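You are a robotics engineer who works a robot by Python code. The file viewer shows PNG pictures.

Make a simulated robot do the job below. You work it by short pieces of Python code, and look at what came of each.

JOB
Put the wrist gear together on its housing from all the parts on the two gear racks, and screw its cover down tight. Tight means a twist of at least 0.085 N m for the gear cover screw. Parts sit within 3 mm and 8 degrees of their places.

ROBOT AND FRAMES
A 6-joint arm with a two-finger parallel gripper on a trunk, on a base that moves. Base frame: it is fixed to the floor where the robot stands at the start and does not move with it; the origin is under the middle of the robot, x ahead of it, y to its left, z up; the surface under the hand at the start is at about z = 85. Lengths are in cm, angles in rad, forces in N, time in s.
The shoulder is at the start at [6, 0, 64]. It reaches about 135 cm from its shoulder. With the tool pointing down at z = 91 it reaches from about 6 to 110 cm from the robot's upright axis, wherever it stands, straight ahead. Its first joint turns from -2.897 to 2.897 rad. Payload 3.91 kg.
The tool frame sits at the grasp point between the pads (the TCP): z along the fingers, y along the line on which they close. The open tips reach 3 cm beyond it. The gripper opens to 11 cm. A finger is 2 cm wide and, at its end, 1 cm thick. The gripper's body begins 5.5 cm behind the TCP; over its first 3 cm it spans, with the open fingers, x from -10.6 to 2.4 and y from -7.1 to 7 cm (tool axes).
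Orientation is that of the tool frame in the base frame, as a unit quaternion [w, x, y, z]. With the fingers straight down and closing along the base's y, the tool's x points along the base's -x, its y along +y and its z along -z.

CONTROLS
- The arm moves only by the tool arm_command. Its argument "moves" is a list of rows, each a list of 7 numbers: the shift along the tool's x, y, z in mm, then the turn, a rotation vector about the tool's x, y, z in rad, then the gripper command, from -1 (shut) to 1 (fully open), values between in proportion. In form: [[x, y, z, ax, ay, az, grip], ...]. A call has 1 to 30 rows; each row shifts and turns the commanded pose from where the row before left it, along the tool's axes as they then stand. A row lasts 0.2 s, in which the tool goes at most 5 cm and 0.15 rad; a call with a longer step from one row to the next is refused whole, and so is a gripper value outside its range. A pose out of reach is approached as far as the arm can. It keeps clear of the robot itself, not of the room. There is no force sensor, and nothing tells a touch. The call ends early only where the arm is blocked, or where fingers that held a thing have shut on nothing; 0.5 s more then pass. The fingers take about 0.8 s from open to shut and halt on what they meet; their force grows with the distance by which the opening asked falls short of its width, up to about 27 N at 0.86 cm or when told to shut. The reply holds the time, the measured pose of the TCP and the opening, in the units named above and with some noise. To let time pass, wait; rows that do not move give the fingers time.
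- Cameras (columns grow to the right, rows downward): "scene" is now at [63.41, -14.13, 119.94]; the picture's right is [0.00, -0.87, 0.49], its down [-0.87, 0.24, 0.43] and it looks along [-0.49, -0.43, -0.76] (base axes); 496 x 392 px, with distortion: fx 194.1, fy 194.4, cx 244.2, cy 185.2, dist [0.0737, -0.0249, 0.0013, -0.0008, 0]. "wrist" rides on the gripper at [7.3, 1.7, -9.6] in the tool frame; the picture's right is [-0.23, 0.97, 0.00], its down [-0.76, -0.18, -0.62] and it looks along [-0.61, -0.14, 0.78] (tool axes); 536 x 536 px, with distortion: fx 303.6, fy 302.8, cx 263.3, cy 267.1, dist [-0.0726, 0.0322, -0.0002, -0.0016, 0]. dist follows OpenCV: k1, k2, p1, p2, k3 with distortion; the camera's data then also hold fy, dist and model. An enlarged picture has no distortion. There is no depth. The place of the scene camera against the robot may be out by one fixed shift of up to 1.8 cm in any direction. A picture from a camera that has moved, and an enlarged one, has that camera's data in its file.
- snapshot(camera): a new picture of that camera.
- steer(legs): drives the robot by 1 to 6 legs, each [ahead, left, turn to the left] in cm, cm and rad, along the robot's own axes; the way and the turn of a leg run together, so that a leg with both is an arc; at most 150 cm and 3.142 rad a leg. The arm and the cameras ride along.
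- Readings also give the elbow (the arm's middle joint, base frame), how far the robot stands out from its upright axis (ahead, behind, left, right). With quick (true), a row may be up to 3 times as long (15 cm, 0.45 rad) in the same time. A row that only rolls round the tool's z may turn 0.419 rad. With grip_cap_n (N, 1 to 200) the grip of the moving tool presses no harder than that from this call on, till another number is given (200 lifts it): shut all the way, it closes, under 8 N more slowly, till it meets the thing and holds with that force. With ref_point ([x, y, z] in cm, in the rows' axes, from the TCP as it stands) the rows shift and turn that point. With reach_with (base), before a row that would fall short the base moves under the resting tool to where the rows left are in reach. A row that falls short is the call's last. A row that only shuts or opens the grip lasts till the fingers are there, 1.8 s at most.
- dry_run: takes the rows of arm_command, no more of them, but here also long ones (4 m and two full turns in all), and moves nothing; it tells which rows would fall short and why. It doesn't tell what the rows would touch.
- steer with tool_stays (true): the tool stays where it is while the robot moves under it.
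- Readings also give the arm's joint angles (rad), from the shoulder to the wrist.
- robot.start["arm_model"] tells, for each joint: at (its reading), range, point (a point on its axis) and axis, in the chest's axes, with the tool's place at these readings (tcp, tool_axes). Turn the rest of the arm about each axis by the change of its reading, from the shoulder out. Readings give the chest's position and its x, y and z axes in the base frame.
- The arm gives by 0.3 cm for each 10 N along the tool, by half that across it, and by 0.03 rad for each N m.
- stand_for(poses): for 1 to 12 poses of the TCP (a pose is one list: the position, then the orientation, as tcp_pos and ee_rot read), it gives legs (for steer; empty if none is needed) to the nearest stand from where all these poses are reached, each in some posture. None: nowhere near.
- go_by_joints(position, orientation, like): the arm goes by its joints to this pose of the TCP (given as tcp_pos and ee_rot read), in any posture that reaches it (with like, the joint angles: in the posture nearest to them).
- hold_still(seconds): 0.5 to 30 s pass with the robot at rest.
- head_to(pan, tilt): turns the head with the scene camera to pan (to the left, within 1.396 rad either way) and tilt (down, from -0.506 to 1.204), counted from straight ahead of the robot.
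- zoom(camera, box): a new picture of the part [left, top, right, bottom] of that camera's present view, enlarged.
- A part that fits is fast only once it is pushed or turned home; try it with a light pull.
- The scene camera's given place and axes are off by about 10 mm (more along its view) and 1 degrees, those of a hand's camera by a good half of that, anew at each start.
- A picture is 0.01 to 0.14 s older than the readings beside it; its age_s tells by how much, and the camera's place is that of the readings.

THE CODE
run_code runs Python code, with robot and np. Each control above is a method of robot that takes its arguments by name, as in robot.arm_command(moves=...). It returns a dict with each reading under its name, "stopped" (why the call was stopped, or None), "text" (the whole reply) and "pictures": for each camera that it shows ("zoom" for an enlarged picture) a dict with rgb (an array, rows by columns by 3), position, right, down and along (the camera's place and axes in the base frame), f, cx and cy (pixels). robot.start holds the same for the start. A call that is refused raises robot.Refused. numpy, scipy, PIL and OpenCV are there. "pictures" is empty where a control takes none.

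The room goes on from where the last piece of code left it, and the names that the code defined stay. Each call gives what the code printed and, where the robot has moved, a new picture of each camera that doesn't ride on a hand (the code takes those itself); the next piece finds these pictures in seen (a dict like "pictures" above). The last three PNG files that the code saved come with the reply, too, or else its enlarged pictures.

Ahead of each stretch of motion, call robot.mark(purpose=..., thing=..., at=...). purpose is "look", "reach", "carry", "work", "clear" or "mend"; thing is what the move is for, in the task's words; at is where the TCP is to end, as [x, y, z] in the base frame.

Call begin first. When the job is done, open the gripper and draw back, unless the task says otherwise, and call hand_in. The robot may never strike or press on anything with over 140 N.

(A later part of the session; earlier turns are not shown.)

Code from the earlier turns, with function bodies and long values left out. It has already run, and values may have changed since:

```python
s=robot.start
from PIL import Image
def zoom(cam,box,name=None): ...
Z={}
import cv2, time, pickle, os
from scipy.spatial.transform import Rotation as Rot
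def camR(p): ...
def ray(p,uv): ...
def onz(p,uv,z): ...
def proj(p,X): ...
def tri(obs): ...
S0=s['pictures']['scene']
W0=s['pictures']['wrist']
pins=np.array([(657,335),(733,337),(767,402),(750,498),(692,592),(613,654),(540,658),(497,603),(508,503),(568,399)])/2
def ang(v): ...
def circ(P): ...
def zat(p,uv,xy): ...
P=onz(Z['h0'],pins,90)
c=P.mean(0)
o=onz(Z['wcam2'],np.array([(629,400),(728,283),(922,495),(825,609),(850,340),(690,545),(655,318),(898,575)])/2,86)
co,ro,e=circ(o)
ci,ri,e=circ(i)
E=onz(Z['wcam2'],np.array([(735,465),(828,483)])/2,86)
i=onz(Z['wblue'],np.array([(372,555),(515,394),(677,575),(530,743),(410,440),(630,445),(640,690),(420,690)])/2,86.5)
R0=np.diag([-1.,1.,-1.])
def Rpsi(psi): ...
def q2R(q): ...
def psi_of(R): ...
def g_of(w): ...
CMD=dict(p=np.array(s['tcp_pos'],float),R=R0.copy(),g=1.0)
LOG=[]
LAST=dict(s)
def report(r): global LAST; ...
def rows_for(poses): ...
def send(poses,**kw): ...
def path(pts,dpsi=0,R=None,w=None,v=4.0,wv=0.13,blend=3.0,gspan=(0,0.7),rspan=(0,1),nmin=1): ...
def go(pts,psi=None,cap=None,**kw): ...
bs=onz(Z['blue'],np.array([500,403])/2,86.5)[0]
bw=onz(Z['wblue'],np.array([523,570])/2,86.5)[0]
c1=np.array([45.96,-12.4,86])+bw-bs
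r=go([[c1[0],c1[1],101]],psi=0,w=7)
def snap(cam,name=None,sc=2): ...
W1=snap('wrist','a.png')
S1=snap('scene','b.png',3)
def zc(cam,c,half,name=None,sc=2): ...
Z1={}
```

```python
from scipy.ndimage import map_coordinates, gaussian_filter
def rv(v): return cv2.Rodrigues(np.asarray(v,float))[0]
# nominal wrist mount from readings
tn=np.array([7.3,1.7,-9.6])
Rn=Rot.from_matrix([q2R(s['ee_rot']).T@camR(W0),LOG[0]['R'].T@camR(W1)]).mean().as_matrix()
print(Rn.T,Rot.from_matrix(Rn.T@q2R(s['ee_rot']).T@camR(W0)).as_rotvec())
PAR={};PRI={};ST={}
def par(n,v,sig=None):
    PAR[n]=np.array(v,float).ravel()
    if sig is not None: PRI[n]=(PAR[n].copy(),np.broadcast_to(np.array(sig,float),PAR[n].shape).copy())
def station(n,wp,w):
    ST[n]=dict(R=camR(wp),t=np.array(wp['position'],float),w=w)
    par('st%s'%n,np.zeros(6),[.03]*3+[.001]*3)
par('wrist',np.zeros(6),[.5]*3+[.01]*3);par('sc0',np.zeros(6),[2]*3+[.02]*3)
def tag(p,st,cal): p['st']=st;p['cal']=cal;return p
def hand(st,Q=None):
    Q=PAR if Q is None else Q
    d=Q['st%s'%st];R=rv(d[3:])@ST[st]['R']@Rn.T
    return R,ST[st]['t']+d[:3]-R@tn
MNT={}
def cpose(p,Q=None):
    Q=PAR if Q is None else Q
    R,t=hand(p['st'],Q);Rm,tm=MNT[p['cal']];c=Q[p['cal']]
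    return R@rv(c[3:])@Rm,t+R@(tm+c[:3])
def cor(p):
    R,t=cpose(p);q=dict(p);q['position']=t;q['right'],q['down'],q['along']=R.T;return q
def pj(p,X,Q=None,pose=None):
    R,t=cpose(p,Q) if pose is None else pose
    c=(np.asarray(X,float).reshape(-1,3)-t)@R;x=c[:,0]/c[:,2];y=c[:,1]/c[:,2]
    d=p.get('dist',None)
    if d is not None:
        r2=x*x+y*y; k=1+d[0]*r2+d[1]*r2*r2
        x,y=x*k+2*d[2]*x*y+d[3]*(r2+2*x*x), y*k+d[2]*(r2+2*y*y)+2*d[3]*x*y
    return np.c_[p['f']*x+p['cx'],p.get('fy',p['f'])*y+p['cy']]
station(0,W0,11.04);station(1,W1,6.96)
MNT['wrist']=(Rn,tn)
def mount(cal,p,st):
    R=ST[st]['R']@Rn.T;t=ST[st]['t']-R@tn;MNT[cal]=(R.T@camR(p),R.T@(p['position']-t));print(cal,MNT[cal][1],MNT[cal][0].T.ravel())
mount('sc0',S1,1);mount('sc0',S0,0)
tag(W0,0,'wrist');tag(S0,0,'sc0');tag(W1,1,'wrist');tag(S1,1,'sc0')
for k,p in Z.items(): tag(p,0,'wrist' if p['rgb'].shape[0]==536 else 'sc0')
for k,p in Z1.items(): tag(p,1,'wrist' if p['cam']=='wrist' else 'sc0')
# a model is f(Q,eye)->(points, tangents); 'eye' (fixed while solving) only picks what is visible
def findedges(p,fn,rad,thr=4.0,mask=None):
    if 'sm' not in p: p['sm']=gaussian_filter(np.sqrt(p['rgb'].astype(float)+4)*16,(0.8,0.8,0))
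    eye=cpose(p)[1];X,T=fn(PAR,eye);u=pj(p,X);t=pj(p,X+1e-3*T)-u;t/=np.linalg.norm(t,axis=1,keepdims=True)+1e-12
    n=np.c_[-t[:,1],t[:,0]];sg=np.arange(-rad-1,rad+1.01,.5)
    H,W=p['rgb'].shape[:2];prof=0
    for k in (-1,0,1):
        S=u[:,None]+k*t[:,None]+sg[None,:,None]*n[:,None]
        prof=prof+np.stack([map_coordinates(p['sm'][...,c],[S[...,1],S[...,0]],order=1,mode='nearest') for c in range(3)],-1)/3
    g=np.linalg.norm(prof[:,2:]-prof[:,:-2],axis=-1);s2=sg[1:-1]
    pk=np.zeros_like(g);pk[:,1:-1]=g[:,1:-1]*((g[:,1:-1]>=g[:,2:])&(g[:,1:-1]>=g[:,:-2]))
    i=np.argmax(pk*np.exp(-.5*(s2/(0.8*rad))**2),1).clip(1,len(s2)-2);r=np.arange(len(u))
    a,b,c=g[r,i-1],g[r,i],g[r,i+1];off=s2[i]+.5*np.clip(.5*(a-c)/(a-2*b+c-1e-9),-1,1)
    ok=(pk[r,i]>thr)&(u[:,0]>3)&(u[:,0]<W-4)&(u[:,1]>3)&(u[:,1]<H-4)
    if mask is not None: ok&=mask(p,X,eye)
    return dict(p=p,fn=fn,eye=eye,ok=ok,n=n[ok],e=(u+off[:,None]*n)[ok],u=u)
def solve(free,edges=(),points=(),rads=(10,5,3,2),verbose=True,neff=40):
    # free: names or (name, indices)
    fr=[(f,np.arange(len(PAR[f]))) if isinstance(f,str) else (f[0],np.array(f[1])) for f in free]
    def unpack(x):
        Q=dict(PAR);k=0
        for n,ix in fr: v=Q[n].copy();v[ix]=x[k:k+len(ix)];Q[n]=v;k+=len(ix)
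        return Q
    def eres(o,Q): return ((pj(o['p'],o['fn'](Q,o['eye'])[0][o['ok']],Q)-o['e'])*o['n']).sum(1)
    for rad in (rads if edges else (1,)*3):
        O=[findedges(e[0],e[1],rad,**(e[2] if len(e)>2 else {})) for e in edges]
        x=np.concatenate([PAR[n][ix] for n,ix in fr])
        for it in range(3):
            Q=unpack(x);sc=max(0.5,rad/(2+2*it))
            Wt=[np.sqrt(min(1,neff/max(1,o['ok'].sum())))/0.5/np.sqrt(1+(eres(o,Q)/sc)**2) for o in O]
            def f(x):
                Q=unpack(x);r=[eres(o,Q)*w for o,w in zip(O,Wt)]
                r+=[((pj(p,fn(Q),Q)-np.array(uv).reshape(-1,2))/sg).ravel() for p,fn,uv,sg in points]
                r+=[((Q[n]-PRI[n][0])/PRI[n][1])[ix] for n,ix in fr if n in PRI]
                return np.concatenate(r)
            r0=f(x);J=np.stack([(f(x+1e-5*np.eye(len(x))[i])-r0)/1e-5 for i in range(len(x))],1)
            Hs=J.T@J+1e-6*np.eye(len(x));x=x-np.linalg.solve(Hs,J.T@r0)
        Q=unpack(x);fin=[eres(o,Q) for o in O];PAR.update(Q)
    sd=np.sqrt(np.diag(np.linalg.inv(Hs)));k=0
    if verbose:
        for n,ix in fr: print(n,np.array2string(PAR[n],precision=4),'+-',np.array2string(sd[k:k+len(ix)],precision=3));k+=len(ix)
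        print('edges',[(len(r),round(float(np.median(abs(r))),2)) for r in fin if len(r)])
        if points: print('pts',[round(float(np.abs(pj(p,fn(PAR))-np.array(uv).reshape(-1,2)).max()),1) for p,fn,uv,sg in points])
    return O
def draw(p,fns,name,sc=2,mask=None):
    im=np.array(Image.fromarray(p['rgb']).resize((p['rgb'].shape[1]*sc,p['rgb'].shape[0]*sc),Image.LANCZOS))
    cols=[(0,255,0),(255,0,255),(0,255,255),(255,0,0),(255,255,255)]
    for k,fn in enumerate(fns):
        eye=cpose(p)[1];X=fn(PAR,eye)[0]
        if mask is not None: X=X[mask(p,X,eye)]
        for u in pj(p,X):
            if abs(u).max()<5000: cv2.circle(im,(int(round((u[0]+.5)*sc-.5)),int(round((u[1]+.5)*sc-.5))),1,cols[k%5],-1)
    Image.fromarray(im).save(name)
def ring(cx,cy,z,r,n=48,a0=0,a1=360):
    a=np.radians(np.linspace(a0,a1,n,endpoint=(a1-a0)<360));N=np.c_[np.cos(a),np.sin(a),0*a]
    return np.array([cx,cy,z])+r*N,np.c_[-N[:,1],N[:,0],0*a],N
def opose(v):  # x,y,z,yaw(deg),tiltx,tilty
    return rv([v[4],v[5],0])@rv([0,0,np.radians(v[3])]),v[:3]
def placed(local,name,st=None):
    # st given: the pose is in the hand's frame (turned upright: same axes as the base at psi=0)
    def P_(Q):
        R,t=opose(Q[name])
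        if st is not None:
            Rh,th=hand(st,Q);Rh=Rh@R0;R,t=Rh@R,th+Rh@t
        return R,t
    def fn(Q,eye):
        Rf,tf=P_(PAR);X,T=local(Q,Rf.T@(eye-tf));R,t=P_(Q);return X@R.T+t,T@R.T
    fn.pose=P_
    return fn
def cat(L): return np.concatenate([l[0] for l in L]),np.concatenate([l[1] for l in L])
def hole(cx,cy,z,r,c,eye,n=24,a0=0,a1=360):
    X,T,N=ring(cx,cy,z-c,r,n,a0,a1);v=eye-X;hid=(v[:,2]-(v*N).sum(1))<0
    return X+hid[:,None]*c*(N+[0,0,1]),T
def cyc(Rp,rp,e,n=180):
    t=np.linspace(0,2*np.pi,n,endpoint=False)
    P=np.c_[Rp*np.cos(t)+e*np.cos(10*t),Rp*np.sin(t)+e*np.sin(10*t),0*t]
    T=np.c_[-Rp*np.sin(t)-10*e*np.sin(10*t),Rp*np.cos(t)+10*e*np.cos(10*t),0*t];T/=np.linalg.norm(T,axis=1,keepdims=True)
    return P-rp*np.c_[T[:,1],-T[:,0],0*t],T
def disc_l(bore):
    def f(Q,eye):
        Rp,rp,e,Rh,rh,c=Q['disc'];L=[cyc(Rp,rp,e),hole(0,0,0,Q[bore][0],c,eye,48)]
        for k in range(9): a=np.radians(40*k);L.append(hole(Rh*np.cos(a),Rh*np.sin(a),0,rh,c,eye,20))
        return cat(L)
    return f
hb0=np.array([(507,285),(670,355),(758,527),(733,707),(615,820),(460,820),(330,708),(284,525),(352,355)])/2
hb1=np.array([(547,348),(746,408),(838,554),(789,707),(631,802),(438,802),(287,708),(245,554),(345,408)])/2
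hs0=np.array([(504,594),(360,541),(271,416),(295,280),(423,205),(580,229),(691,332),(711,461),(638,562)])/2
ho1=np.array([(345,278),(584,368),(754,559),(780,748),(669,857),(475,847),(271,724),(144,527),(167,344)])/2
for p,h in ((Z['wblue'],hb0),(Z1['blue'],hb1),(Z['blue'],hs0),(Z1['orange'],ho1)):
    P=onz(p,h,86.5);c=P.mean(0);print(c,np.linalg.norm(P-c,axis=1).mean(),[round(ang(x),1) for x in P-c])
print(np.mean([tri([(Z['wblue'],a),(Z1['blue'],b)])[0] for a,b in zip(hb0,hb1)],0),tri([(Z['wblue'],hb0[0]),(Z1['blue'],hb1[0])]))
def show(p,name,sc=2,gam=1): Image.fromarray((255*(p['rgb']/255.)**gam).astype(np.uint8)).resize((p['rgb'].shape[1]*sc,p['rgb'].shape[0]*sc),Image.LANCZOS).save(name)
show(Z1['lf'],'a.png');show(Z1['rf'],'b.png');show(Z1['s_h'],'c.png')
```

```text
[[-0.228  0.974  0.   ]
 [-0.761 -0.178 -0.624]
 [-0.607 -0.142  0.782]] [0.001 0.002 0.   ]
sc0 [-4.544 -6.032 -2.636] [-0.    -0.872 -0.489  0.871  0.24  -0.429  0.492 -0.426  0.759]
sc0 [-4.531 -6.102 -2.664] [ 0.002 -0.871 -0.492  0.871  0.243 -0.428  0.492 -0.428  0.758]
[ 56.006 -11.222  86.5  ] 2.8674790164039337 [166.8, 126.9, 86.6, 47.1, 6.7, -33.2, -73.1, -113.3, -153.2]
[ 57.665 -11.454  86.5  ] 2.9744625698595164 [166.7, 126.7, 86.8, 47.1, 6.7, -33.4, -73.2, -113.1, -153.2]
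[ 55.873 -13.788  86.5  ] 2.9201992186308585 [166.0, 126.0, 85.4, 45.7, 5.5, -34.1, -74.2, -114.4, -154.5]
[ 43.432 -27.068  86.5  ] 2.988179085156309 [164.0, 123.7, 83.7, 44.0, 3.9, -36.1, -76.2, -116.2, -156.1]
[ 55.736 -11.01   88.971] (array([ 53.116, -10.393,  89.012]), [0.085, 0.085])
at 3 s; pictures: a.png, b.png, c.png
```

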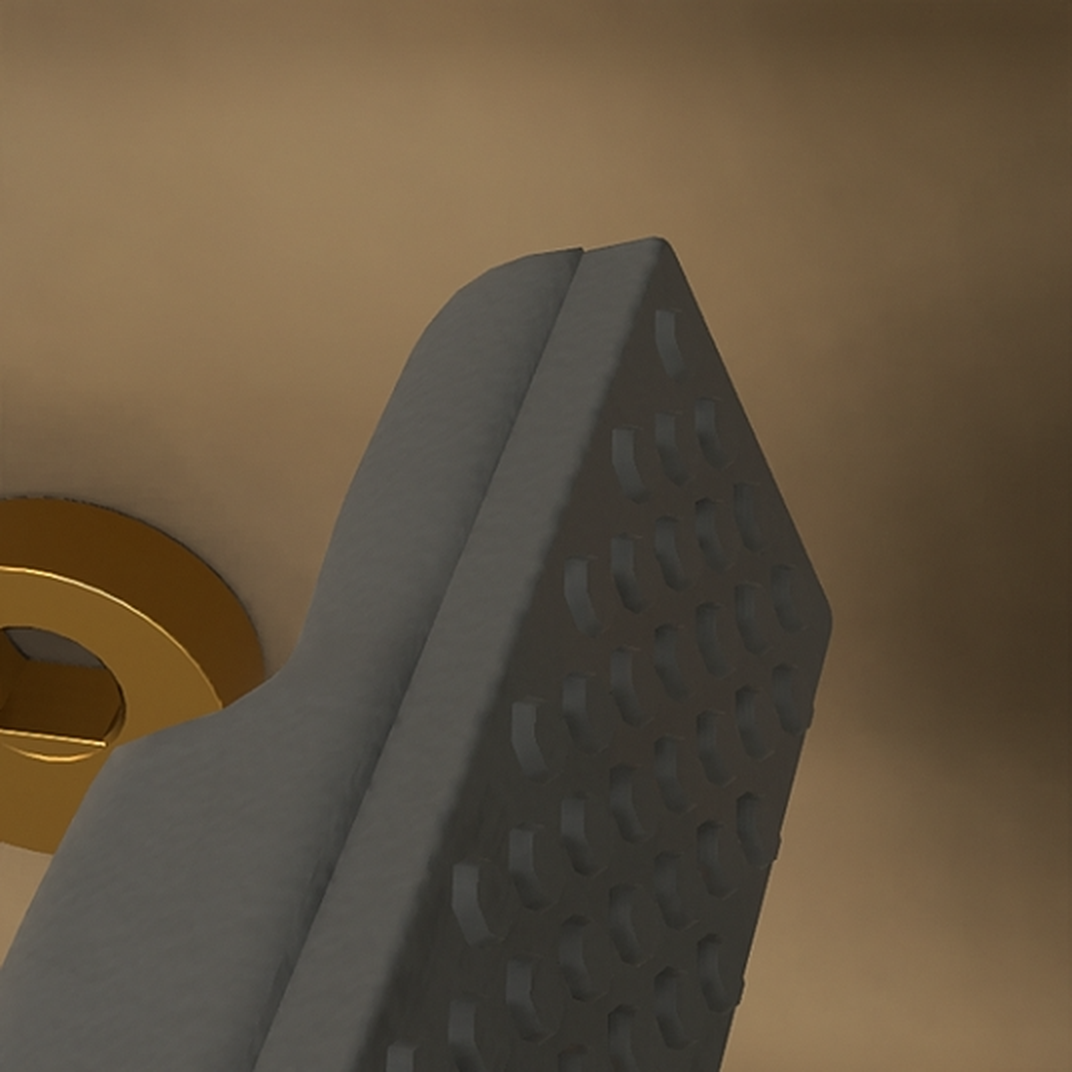

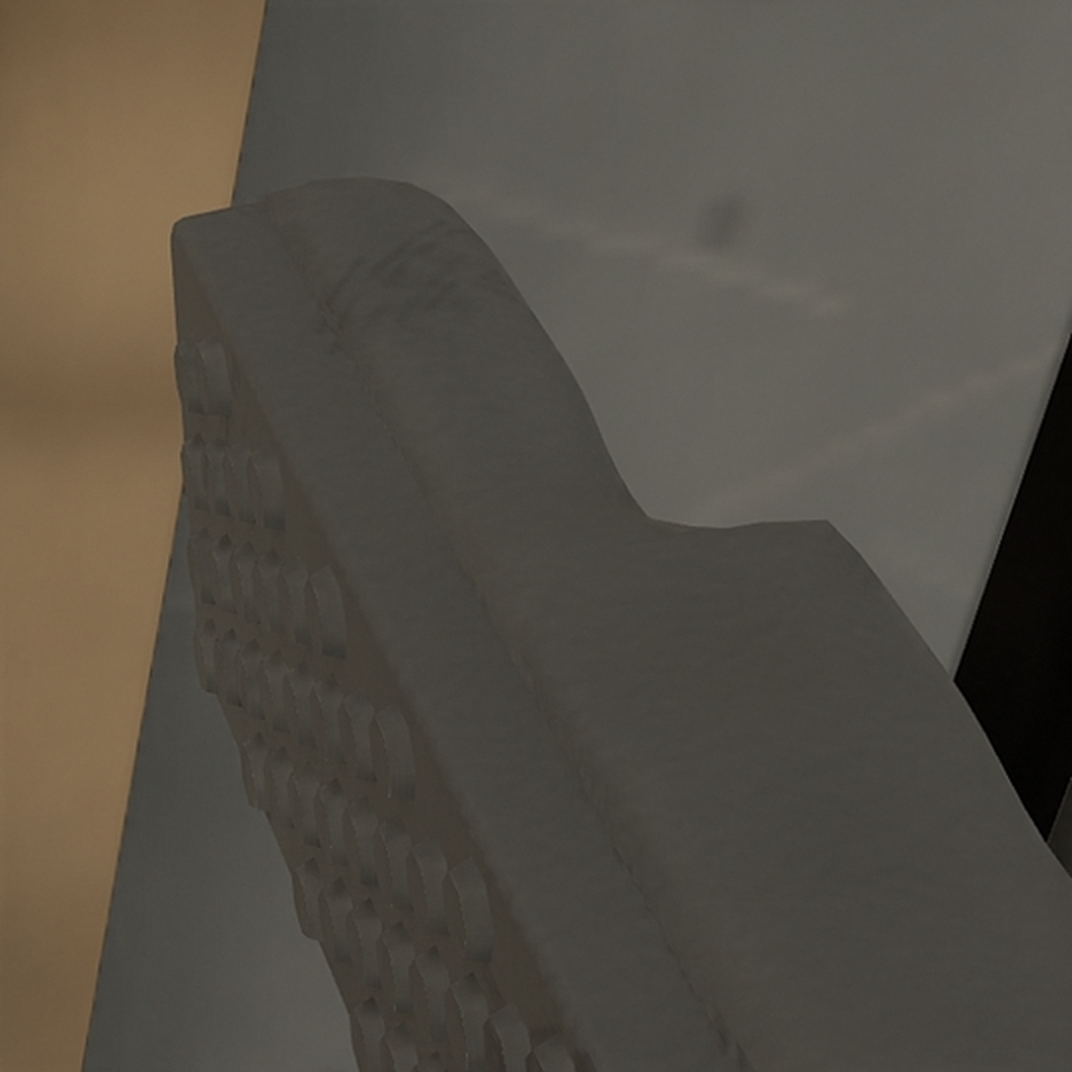

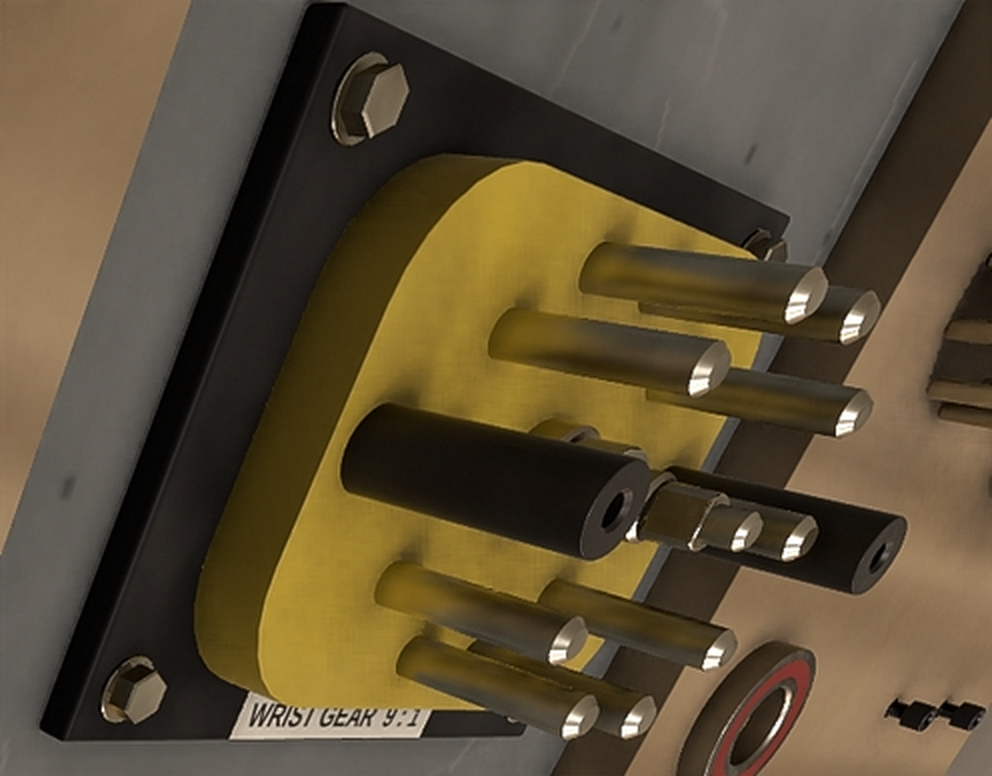

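```python
def px(L): return (np.array(L,float)+.5)/2-.5
par('disc',[4.4,0.48,0.25,2.69,0.6,0.05]);par('rb_blue',[1.72]);par('rb_or',[1.5])
par('blue',[55.74,-11.0,88.97,166.8,0,0]);par('orange',[42.95,-25.1,88.97,163.9,0,0])
def holes_l(Q,eye=None):
    a=np.radians(40*np.arange(9));X=Q['disc'][3]*np.c_[np.cos(a),-np.sin(a),0*a];return X,X
def pts_of(fn): return lambda Q: fn(Q,np.zeros(3))[0]
par('fing',[1.0,3.0,0.03],[.02,.03,.03])
def fcorn(st,sgn):
    def f(Q):
        R,t=hand(st,Q);hw,z,dy=Q['fing'];y=sgn*(ST[st]['w']/2+dy)
        return np.array([[hw,y,z],[-hw,y,z]])@R.T+t
    return f
par('hous',[41.5,-47.5,92,76.5,0,0]);par('hd',[4.4,0.5,6.5,0.8])  # pin ring, shaft top, post radius, post top (z from pin tops)
def hpts(ix):
    def l(Q,eye):
        Rp,zs,Rq,zq=Q['hd'];a=np.radians(-72-36*np.arange(10))
        X=np.r_[Rp*np.c_[np.cos(a),np.sin(a),0*a],[[0,0,zs],[Rq,0,zq],[-Rq,0,zq]]][ix];return X,X
    return pts_of(placed(l,'hous'))
HP=[(Z['h0'],hpts(list(range(13))),np.r_[px(pins*2),px([(650,510),(469,517),(828,510)])],1.0),
    (Z1['s_h'],hpts([0,1,2,3,4,5,6,7,9,10,11,12]),px([(815,297),(868,318),(861,414),(807,538),(726,649),(645,718),(586,718),(575,640),(718,369),(750,531),(617,508),(880,555)]),1.0)]
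FP=[(Z['lf'],fcorn(0,-1),px([(660,250),(842,578)]),2.5),(Z['rf'],fcorn(0,1),px([(224,268),(209,660)]),2.5),(Z1['lf'],fcorn(1,-1),px([(664,234),(835,612)]),2.5),(Z1['rf'],fcorn(1,1),px([(170,225),(200,660)]),4)]
fb=pts_of(placed(holes_l,'blue'));fo=pts_of(placed(holes_l,'orange'))
PP=[(Z['wblue'],fb,px(hb0*2),1),(Z1['blue'],fb,px(hb1*2),1),(Z['blue'],fb,px(hs0*2),1),(Z1['orange'],fo,px(ho1*2),1)]
par('spacer',[52,-28,87.5,0,0,0]);fs=lambda Q:Q['spacer'][:3]
PP+=[(Z['cam2'],fs,px([606,175]),1.5),(Z['wcam2'],fs,px([293,562]),1.5),(W1,fs,px([173,534]),.5),(S1,fs,(np.array([953,115])+.5)/3-.5,.5),(S1,lambda Q:Q['orange'][:3],(np.array([830,463])+.5)/3-.5,.7)]
P4=[0,1,2,3]
solve(['wrist','sc0','st0','st1','fing',('blue',P4),('orange',P4),('hous',P4),'hd',('spacer',[0,1,2]),('disc',[3])],points=HP+FP+PP)
```

```text
wrist [-0.138  -0.3251  0.1859  0.0021 -0.0068 -0.0026] +- [0.047 0.051 0.072 0.003 0.002 0.002]
sc0 [ 0.216   2.1047  0.3033 -0.0156  0.0029 -0.0153] +- [0.094 0.089 0.09  0.003 0.002 0.003]
st0 [-0.0074 -0.013   0.0074 -0.0012  0.0003 -0.0006] +- [0.029 0.027 0.029 0.001 0.001 0.001]
st1 [ 0.0074  0.013  -0.0074  0.0012 -0.0002  0.0008] +- [0.029 0.027 0.029 0.001 0.001 0.001]
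fing [0.9719 2.9993 0.0707] +- [0.009 0.03  0.023]
blue [ 56.1233 -11.3882  88.7976 166.8561   0.       0.    ] +- [0.08  0.055 0.117 0.159]
orange [ 43.3201 -25.5121  88.7364 163.8869   0.       0.    ] +- [0.069 0.079 0.137 0.197]
hous [ 41.9686 -47.4509  91.2627  77.7348   0.       0.    ] +- [0.127 0.157 0.145 0.216]
hd [4.3579 0.4821 6.3735 0.7444] +- [0.024 0.03  0.061 0.023]
spacer [ 52.8993 -29.6074  87.5039   0.       0.       0.    ] +- [0.093 0.103 0.156]
disc [4.4    0.48   0.25   2.6954 0.6    0.05  ] +- [0.01]
edges []
pts [1.5, 1.1, 1.9, 2.0, 2.3, 3.0, 0.6, 0.7, 1.1, 0.4, 1.6, 0.4, 0.3, 0.5, 0.6]
at 3 s; pictures: none, as the robot has not moved
```

```python
def seg(a,b,n=12):
    a,b=np.array(a,float),np.array(b,float);t=np.linspace(.08,.92,n)[:,None];d=(b-a)/np.linalg.norm(b-a)
    return a+t*(b-a),np.tile(d,(n,1))
def near(cx,cy,z,r,eye,span=60,n=20,far=False,c0=None):
    a=ang(eye[:2]-(np.zeros(2) if c0 is None else c0))+(180 if far else 0);return ring(cx,cy,z,r,n,a-span,a+span)[:2]
def cam_l(dn,bottom=True):
    def f(Q,eye):
        R,e,rb,fl,h,c=Q[dn];q=PAR[dn];a=np.degrees(np.arccos(q[3]/q[2]))+6;hl=np.sqrt(q[2]**2-q[3]**2)
        L=[ring(e,0,0,R,60)[:2],hole(0,0,0,rb,c,eye,36,a,360-a),seg([fl,-hl,0],[fl,hl,0],24)]
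        if bottom: L+=[near(e,0,-h,R,eye)]
        return cat(L)
    return f
def ring_l(dn,bottom=True):
    def f(Q,eye):
        R,rb,h,c=Q[dn];L=[ring(0,0,0,R,60)[:2],hole(0,0,0,rb,c,eye,36)]
        if bottom: L+=[near(0,0,-h,R,eye)]
        return cat(L)
    return f
X=tri([(cor(Z1['cam1']),px([568,537])),(cor(Z['cam1']),px([460,345]))]);print(X)
par('cam1',[*X[0],103,0,0]);par('d1',[1.67,-0.25,1.12,0.8,0.9,0.05])
X=tri([(cor(Z['wcam2']),px([773,423])),(cor(Z['cam2']),px([330,218]))]);print(X)
par('cam2',[*X[0],-23.3,0,0]);par('d2',[1.47,0.25,0.62,0.45,0.9,0.05]);par('ds',[2.05,0.75,0.6,0.05])
PRI['fing']=(np.array([.98,3,.06]),np.array([.02,.03,.04]))
FB=placed(disc_l('rb_blue'),'blue');FO=placed(disc_l('rb_or'),'orange');FC1=placed(cam_l('d1'),'cam1');FC2=placed(cam_l('d2'),'cam2');FS=placed(ring_l('ds'),'spacer')
E_b=[(p,FB) for p in (Z['wblue'],Z1['blue'],Z['blue'])];E_o=[(p,FO) for p in (Z['wor'],Z1['orange'],Z1['s_or'])]
E_1=[(p,FC1) for p in (Z['cam1'],Z1['cam1'],Z1['s_cam1'],Z['wc1'])]
E_2=[(p,FC2) for p in (Z['cam2'],Z['wcam2'],Z1['s_cam2'])];E_s=[(p,FS) for p in (Z['cam2'],Z['wcam2'],Z1['s_cam2'],Z1['cam2'])]
solve([('cam1',P4),('d1',[0,1,2,3,4]),('cam2',P4),('d2',[0,1,2,3,4]),('ds',[0,1,2]),('disc',[0,1,2,3,4]),'rb_blue','rb_or'],E_b+E_o+E_1+E_2+E_s,rads=(12,8,4),verbose=False)
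t0=time.time()
O=solve(['wrist','sc0','st0','st1','fing',('blue',P4),('orange',P4),('hous',P4),'hd',('spacer',[0,1,2]),'disc',('cam1',P4),('d1',[0,1,2,3,4]),('cam2',P4),('d2',[0,1,2,3,4]),('ds',[0,1,2]),'rb_blue','rb_or'],E_b+E_o+E_1+E_2+E_s,HP+FP,rads=(4,2))
print(time.time()-t0)
draw(Z1['blue'],[FB],'a.png');draw(Z1['cam1'],[FC1],'b.png');draw(Z['wcam2'],[FC2,FS],'c.png')
```

```text
(array([46.627, -9.94 , 87.858]), [0.01, 0.01])
(array([ 52.885, -23.729,  87.943]), [0.014, 0.014])
wrist [-0.1136 -0.3233  0.1256  0.0019 -0.0062 -0.0026] +- [0.044 0.027 0.079 0.001 0.001 0.002]
sc0 [ 0.2542  2.1211  0.3095 -0.0154  0.002  -0.0166] +- [0.05  0.019 0.08  0.001 0.001 0.002]
st0 [ 0.0066 -0.0086 -0.0057 -0.0014 -0.0002 -0.001 ] +- [0.027 0.025 0.028 0.001 0.001 0.001]
st1 [-0.0066  0.0086  0.0057  0.0015  0.0001  0.0012] +- [0.027 0.025 0.028 0.001 0.001 0.001]
fing [0.9716 2.9995 0.0935] +- [0.01  0.03  0.027]
blue [ 56.1272 -11.3926  88.7608 166.8359   0.       0.    ] +- [0.057 0.034 0.106 0.115]
orange [ 43.2731 -25.4935  88.7868 163.9139   0.       0.    ] +- [0.058 0.052 0.107 0.118]
hous [ 41.9812 -47.4946  91.229   77.799    0.       0.    ] +- [0.09  0.103 0.11  0.164]
hd [4.3627 0.4832 6.379  0.7458] +- [0.016 0.03  0.045 0.022]
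spacer [ 52.8842 -29.5791  87.5729   0.       0.       0.    ] +- [0.065 0.061 0.11 ]
disc [4.4043 0.5771 0.2453 2.6984 0.5865 0.0525] +- [0.033 0.028 0.003 0.006 0.002 0.006]
cam1 [ 46.6365  -9.96    87.7882 103.029    0.       0.    ] +- [0.051 0.032 0.108 0.237]
d1 [ 1.6779 -0.2452  1.1215  0.797   1.0216  0.05  ] +- [0.004 0.003 0.003 0.004 0.013]
cam2 [ 52.8605 -23.7776  87.777  -22.6781   0.       0.    ] +- [0.06  0.049 0.109 0.509]
d2 [1.4745 0.2625 0.6371 0.4593 0.9961 0.05  ] +- [0.004 0.006 0.003 0.006 0.01 ]
ds [1.9853 0.7693 0.7535 0.05  ] +- [0.005 0.002 0.006]
rb_blue [1.7221] +- [0.005]
rb_or [1.5255] +- [0.004]
edges [(408, 0.37), (408, 0.25), (395, 0.3), (95, 0.38), (243, 0.23), (249, 0.17), (138, 0.28), (137, 0.21), (133, 0.4), (29, 0.35), (140, 0.11), (139, 0.24), (140, 0.35), (112, 0.13), (113, 0.19), (114, 0.15), (115, 0.14)]
pts [1.4, 1.5, 1.7, 1.4, 2.0, 2.9]
2.6690738201141357
at 3 s; pictures: a.png, b.png, c.png
```

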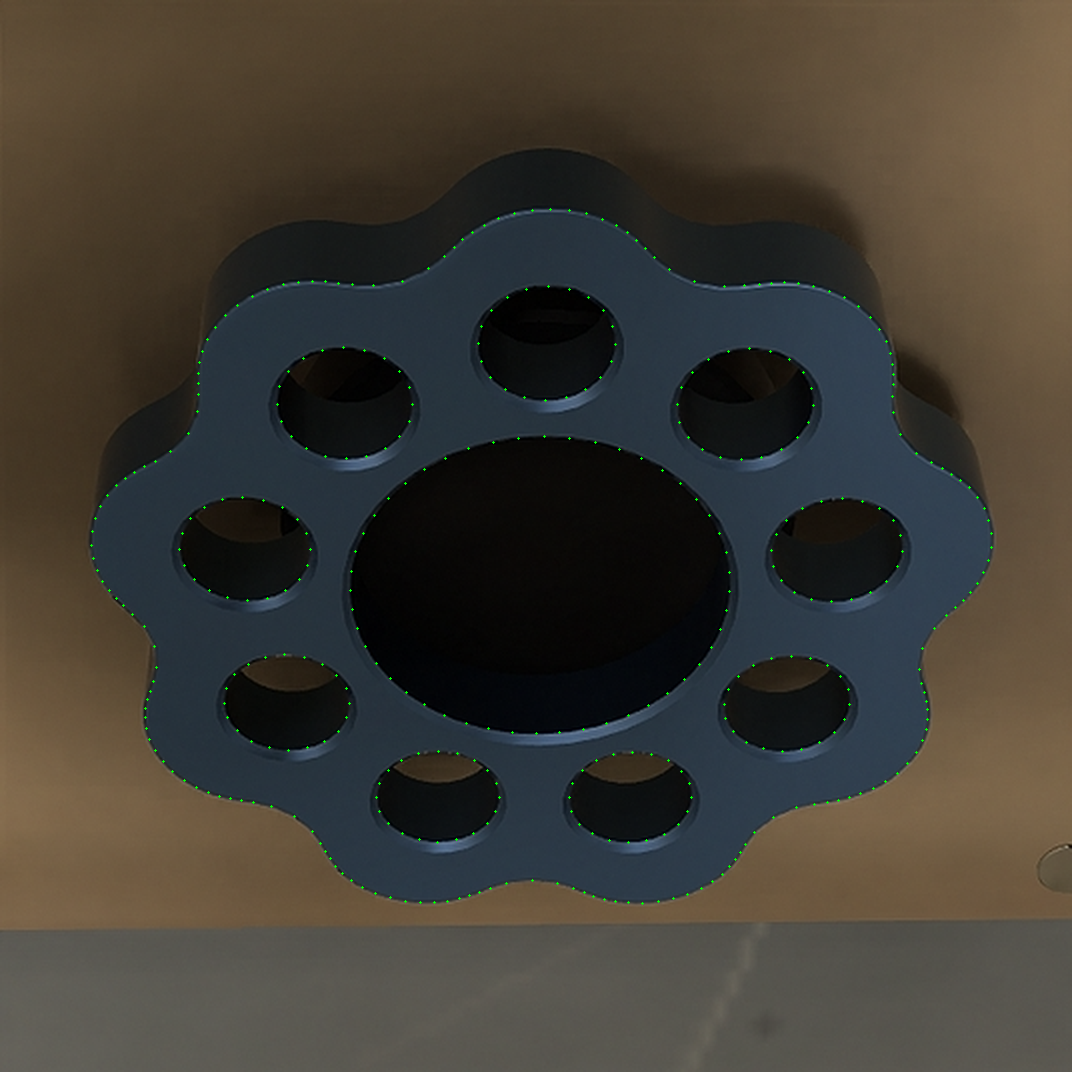

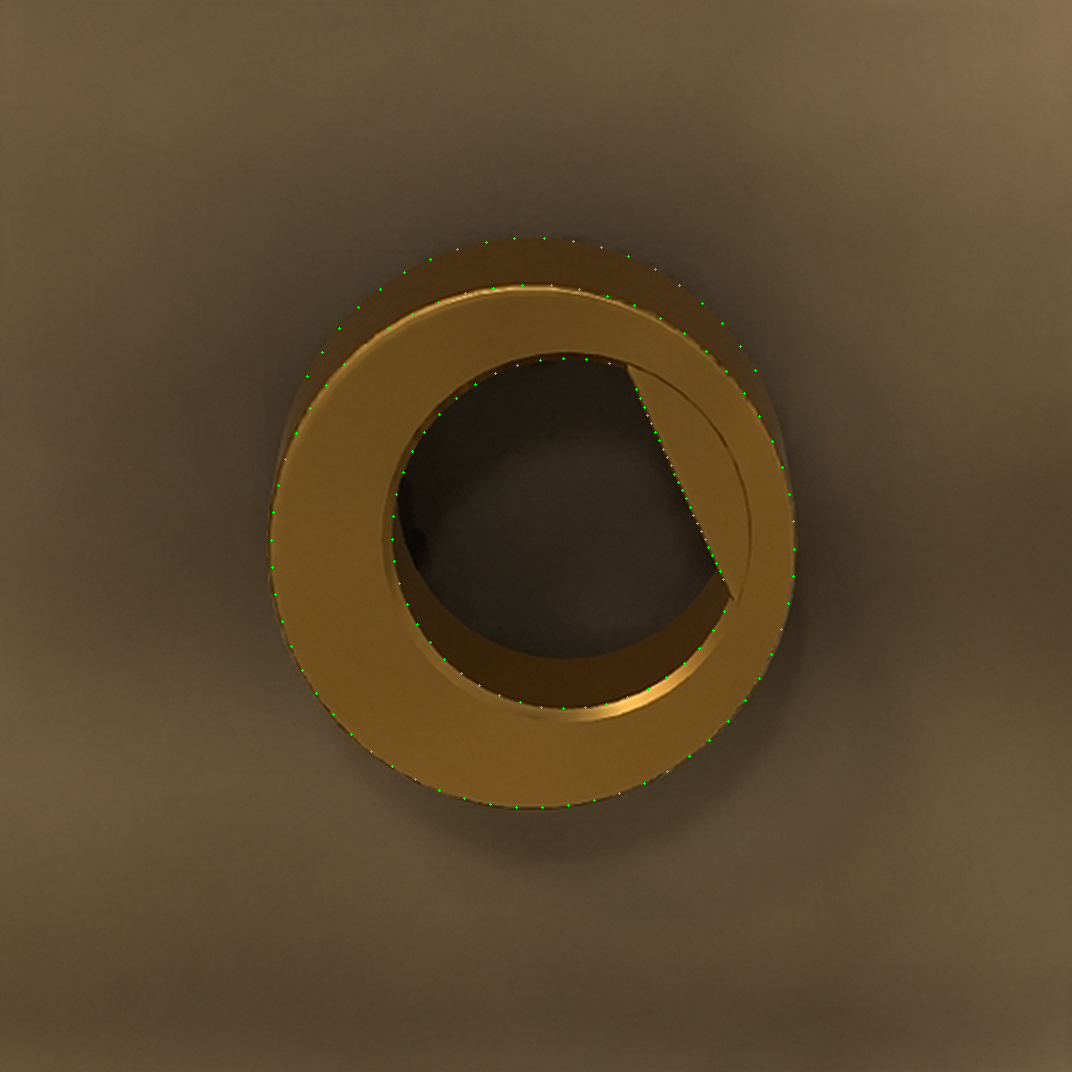

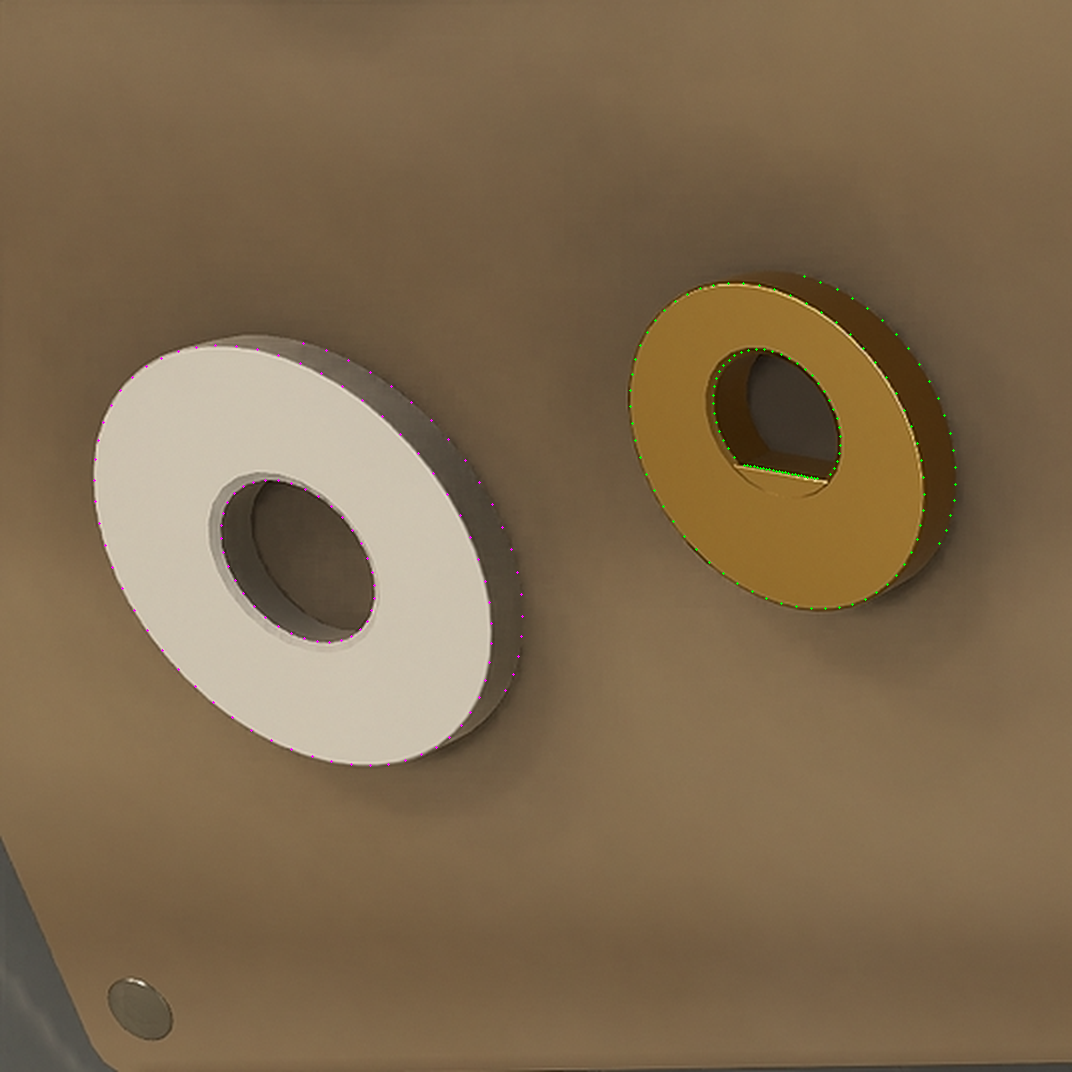

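```python
def tool_on_x(p,uv,x=0.98):
    q=cor(p);R,t=hand(p['st']);v=ray(q,uv)@R;o=R.T@(q['position']-t);return o+v*((x-o[0])/v[:,:1])
print(tool_on_x(Z1['rf'],px([(170,225),(265,197),(410,183),(480,240),(580,390),(650,517),(830,520),(955,685),(1070,880)])))
print(tool_on_x(W1,px([(910,595),(835,615),(855,510)])))
print('hand',hand(0)[1],hand(1)[1],Rot.from_matrix(hand(0)[0]@R0).as_rotvec(),Rot.from_matrix(hand(1)[0]@R0).as_rotvec(),CMD['p'])
robot.mark(purpose='look',thing='lower eccentric cam',at=[float(x) for x in CMD['p']])
r=robot.head_to(pan=0.2,tilt=0.515);report(r);print(r['text'])
S2=snap('scene','a.png',3);W2=snap('wrist','b.png');print(S2['position'],S2['along'],W2['position'],W2['along'],W1['along'])
```

```text
[[ 0.98   3.576  2.963]
 [ 0.98   3.946  3.029]
 [ 0.98   4.45   2.895]
 [ 0.98   4.555  2.34 ]
 [ 0.98   4.56   1.155]
 [ 0.98   4.524  0.296]
 [ 0.98   4.998  0.082]
 [ 0.98   5.008 -0.894]
 [ 0.98   4.945 -1.859]]
[[ 0.98   4.882 -4.18 ]
 [ 0.98   3.904 -4.304]
 [ 0.98   4.923 -2.399]]
hand [ 58.874  -8.057 117.297] [ 45.92   -9.612 101.202] [ 0.     0.002 -0.   ] [0.002 0.006 0.   ] [ 45.996  -9.856 101.   ]
t 4.1 tcp [ 45.83  -9.78 101.2 ] psi 0.00 w 6.96 err [-0.166  0.076  0.2  ] rot err [0.002 0.006 0.   ] stopped None j [0.243, -0.314, 0.0, 1.969, 0.0, 1.492, -0.243]
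time: 4.1
tcp_pos: [45.83, -9.78, 101.2]
ee_rot: [-0.003, 0.0, 1.0, 0.001]
grip_width: 6.96
joint angles: [0.243, -0.314, 0.0, 1.969, 0.0, 1.492, -0.243]
elbow: [-7.66, 3.05, 121.92]
robot x, y, heading: [-0.01, -0.19, 0.004]
stands out: [57.0, 30.5, 30.5, 30.5]
chest position: [6.24, -0.14, 64.05]
chest axes: [[1.0, 0.0, -0.0015], [0.0, 1.0, 0.0001], [0.0015, -0.0001, 1.0]]
head pan, tilt: [0.201, 0.515]
[ 50.48  -7.43 102.54] [-0.497  0.175 -0.85 ] [ 38.68  -7.94 110.85] [ 0.603 -0.142 -0.785] [ 0.603 -0.142 -0.785]
at 4 s; pictures: scene, a.png, b.png
```

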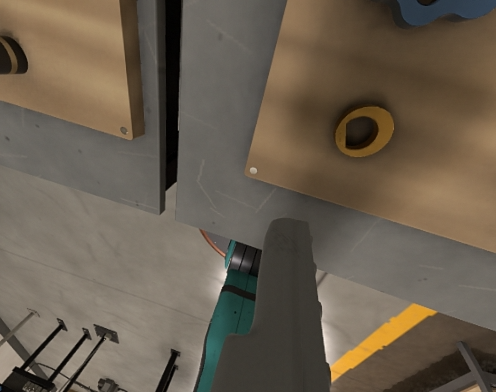

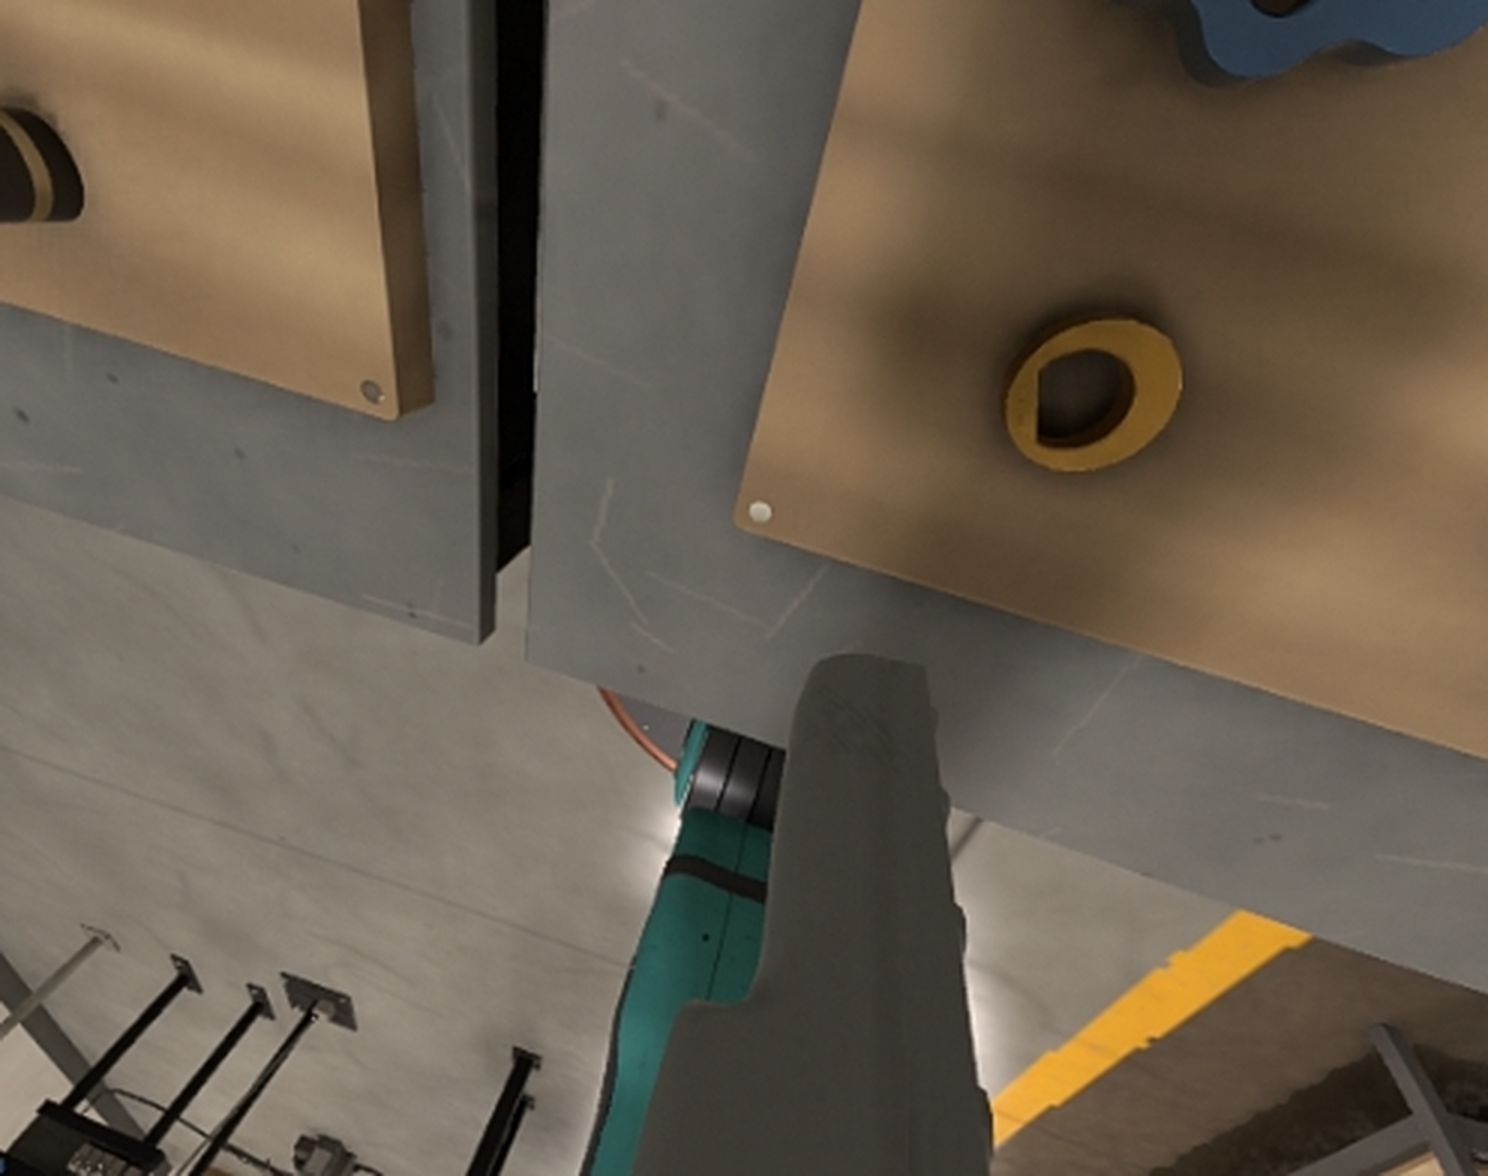

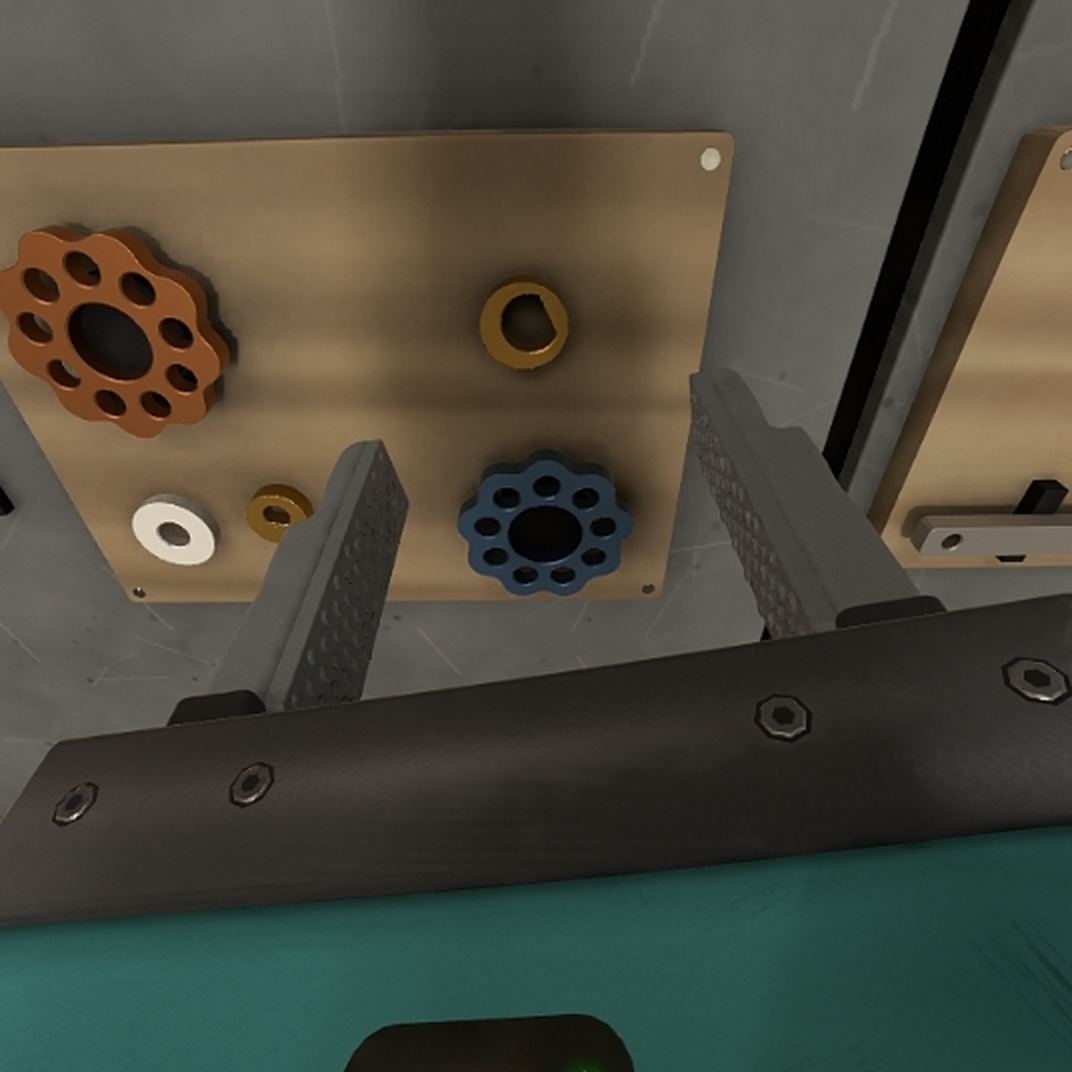

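```python
CUR={'n':1,'cal':'sc1'}
def newst(a=None,b=None):
    CUR['n']+=1;n=CUR['n']
    W=snap('wrist',a);S=snap('scene',b,2);station(n,W,LAST['grip_width'])
    CUR['wrist']=tag(W,n,'wrist');CUR['scene']=tag(S,n,CUR['cal']);ST[n].update(W=W,S=S,cp=CMD['p'].copy(),cR=CMD['R'].copy(),rd=np.array(LAST['tcp_pos']))
    R,t=hand(n);print('station',n,'hand',t,'-cmd',t-CMD['p'],'rot-cmd',np.round(Rot.from_matrix(R@CMD['R'].T).as_rotvec()*1000,1))
    return n
def z3(cam,X,rad,name=None,minhalf=None):
    p=CUR[cam];X=np.array(X,float)
    U=pj(p,X+rad*np.r_[ring(0,0,0,1,12)[0],[[0,0,.6],[0,0,-.6]]]);W,H=(536,536) if cam=='wrist' else (496,392)
    U=U.clip([0,0],[W,H]);lo,hi=U.min(0),U.max(0)
    half=max((hi[0]-lo[0])/2,(hi[1]-lo[1])/2*W/H,minhalf or W/12);half=min(half,W/2)
    return tag(zc(cam,(lo+hi)/2,half,name),CUR['n'],p['cal'])
def mark(purpose,thing,at): robot.mark(purpose=purpose,thing=thing,at=[round(float(x),2) for x in at])
r=robot.head_to(pan=-0.17,tilt=0.515);report(r)
OFF=np.array([0.0,0.24,0.15])
R_,t_=opose(PAR['cam1']);gc1=t_+R_@[PAR['d1'][1],0,0];print(gc1)
tg=np.array([gc1[0],gc1[1],92.2])-OFF
mark('reach','lower eccentric cam',[tg[0],tg[1],89.9])
go([tg+[0,0,3],tg],w=4.8,v=3)
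n=newst('a.png','b.png')
mount('sc1',CUR['scene'],n);par('sc1',PAR['sc0'],[1]*3+[.03]*3)
Z2={'w':z3('wrist',PAR['cam1'][:3],2.4),'s':z3('scene',PAR['cam1'][:3],3.2,'c.png'),'blue':z3('wrist',PAR['blue'][:3],4.5)}
print(pj(Z2['s'],PAR['cam1'][:3])*2)
```

```text
t 5.3 tcp [ 45.83  -9.78 101.2 ] psi 0.00 w 6.96 err [-0.166  0.076  0.2  ] rot err [0.002 0.006 0.   ] stopped None j [0.243, -0.314, 0.0, 1.969, 0.0, 1.492, -0.243]
[ 46.692 -10.199  87.788]
t 6.8 tcp [ 46.53 -10.32  92.42] psi 0.00 w 4.96 err [-0.162  0.119  0.37 ] rot err [0. 0. 0.] stopped None j [0.253, -0.288, 0.0, 2.11, 0.002, 1.319, -0.255]
station 2 hand [ 46.49  -10.263  92.43 ] -cmd [-0.202  0.176  0.38 ] rot-cmd [1.6 2.3 1.5]
sc1 [-4.683 -2.202 -1.234] [ 0.002 -0.986 -0.167  0.871  0.084 -0.484  0.492 -0.145  0.859]
[[530.783 477.651]]
at 7 s; pictures: scene, a.png, b.png, c.png
```

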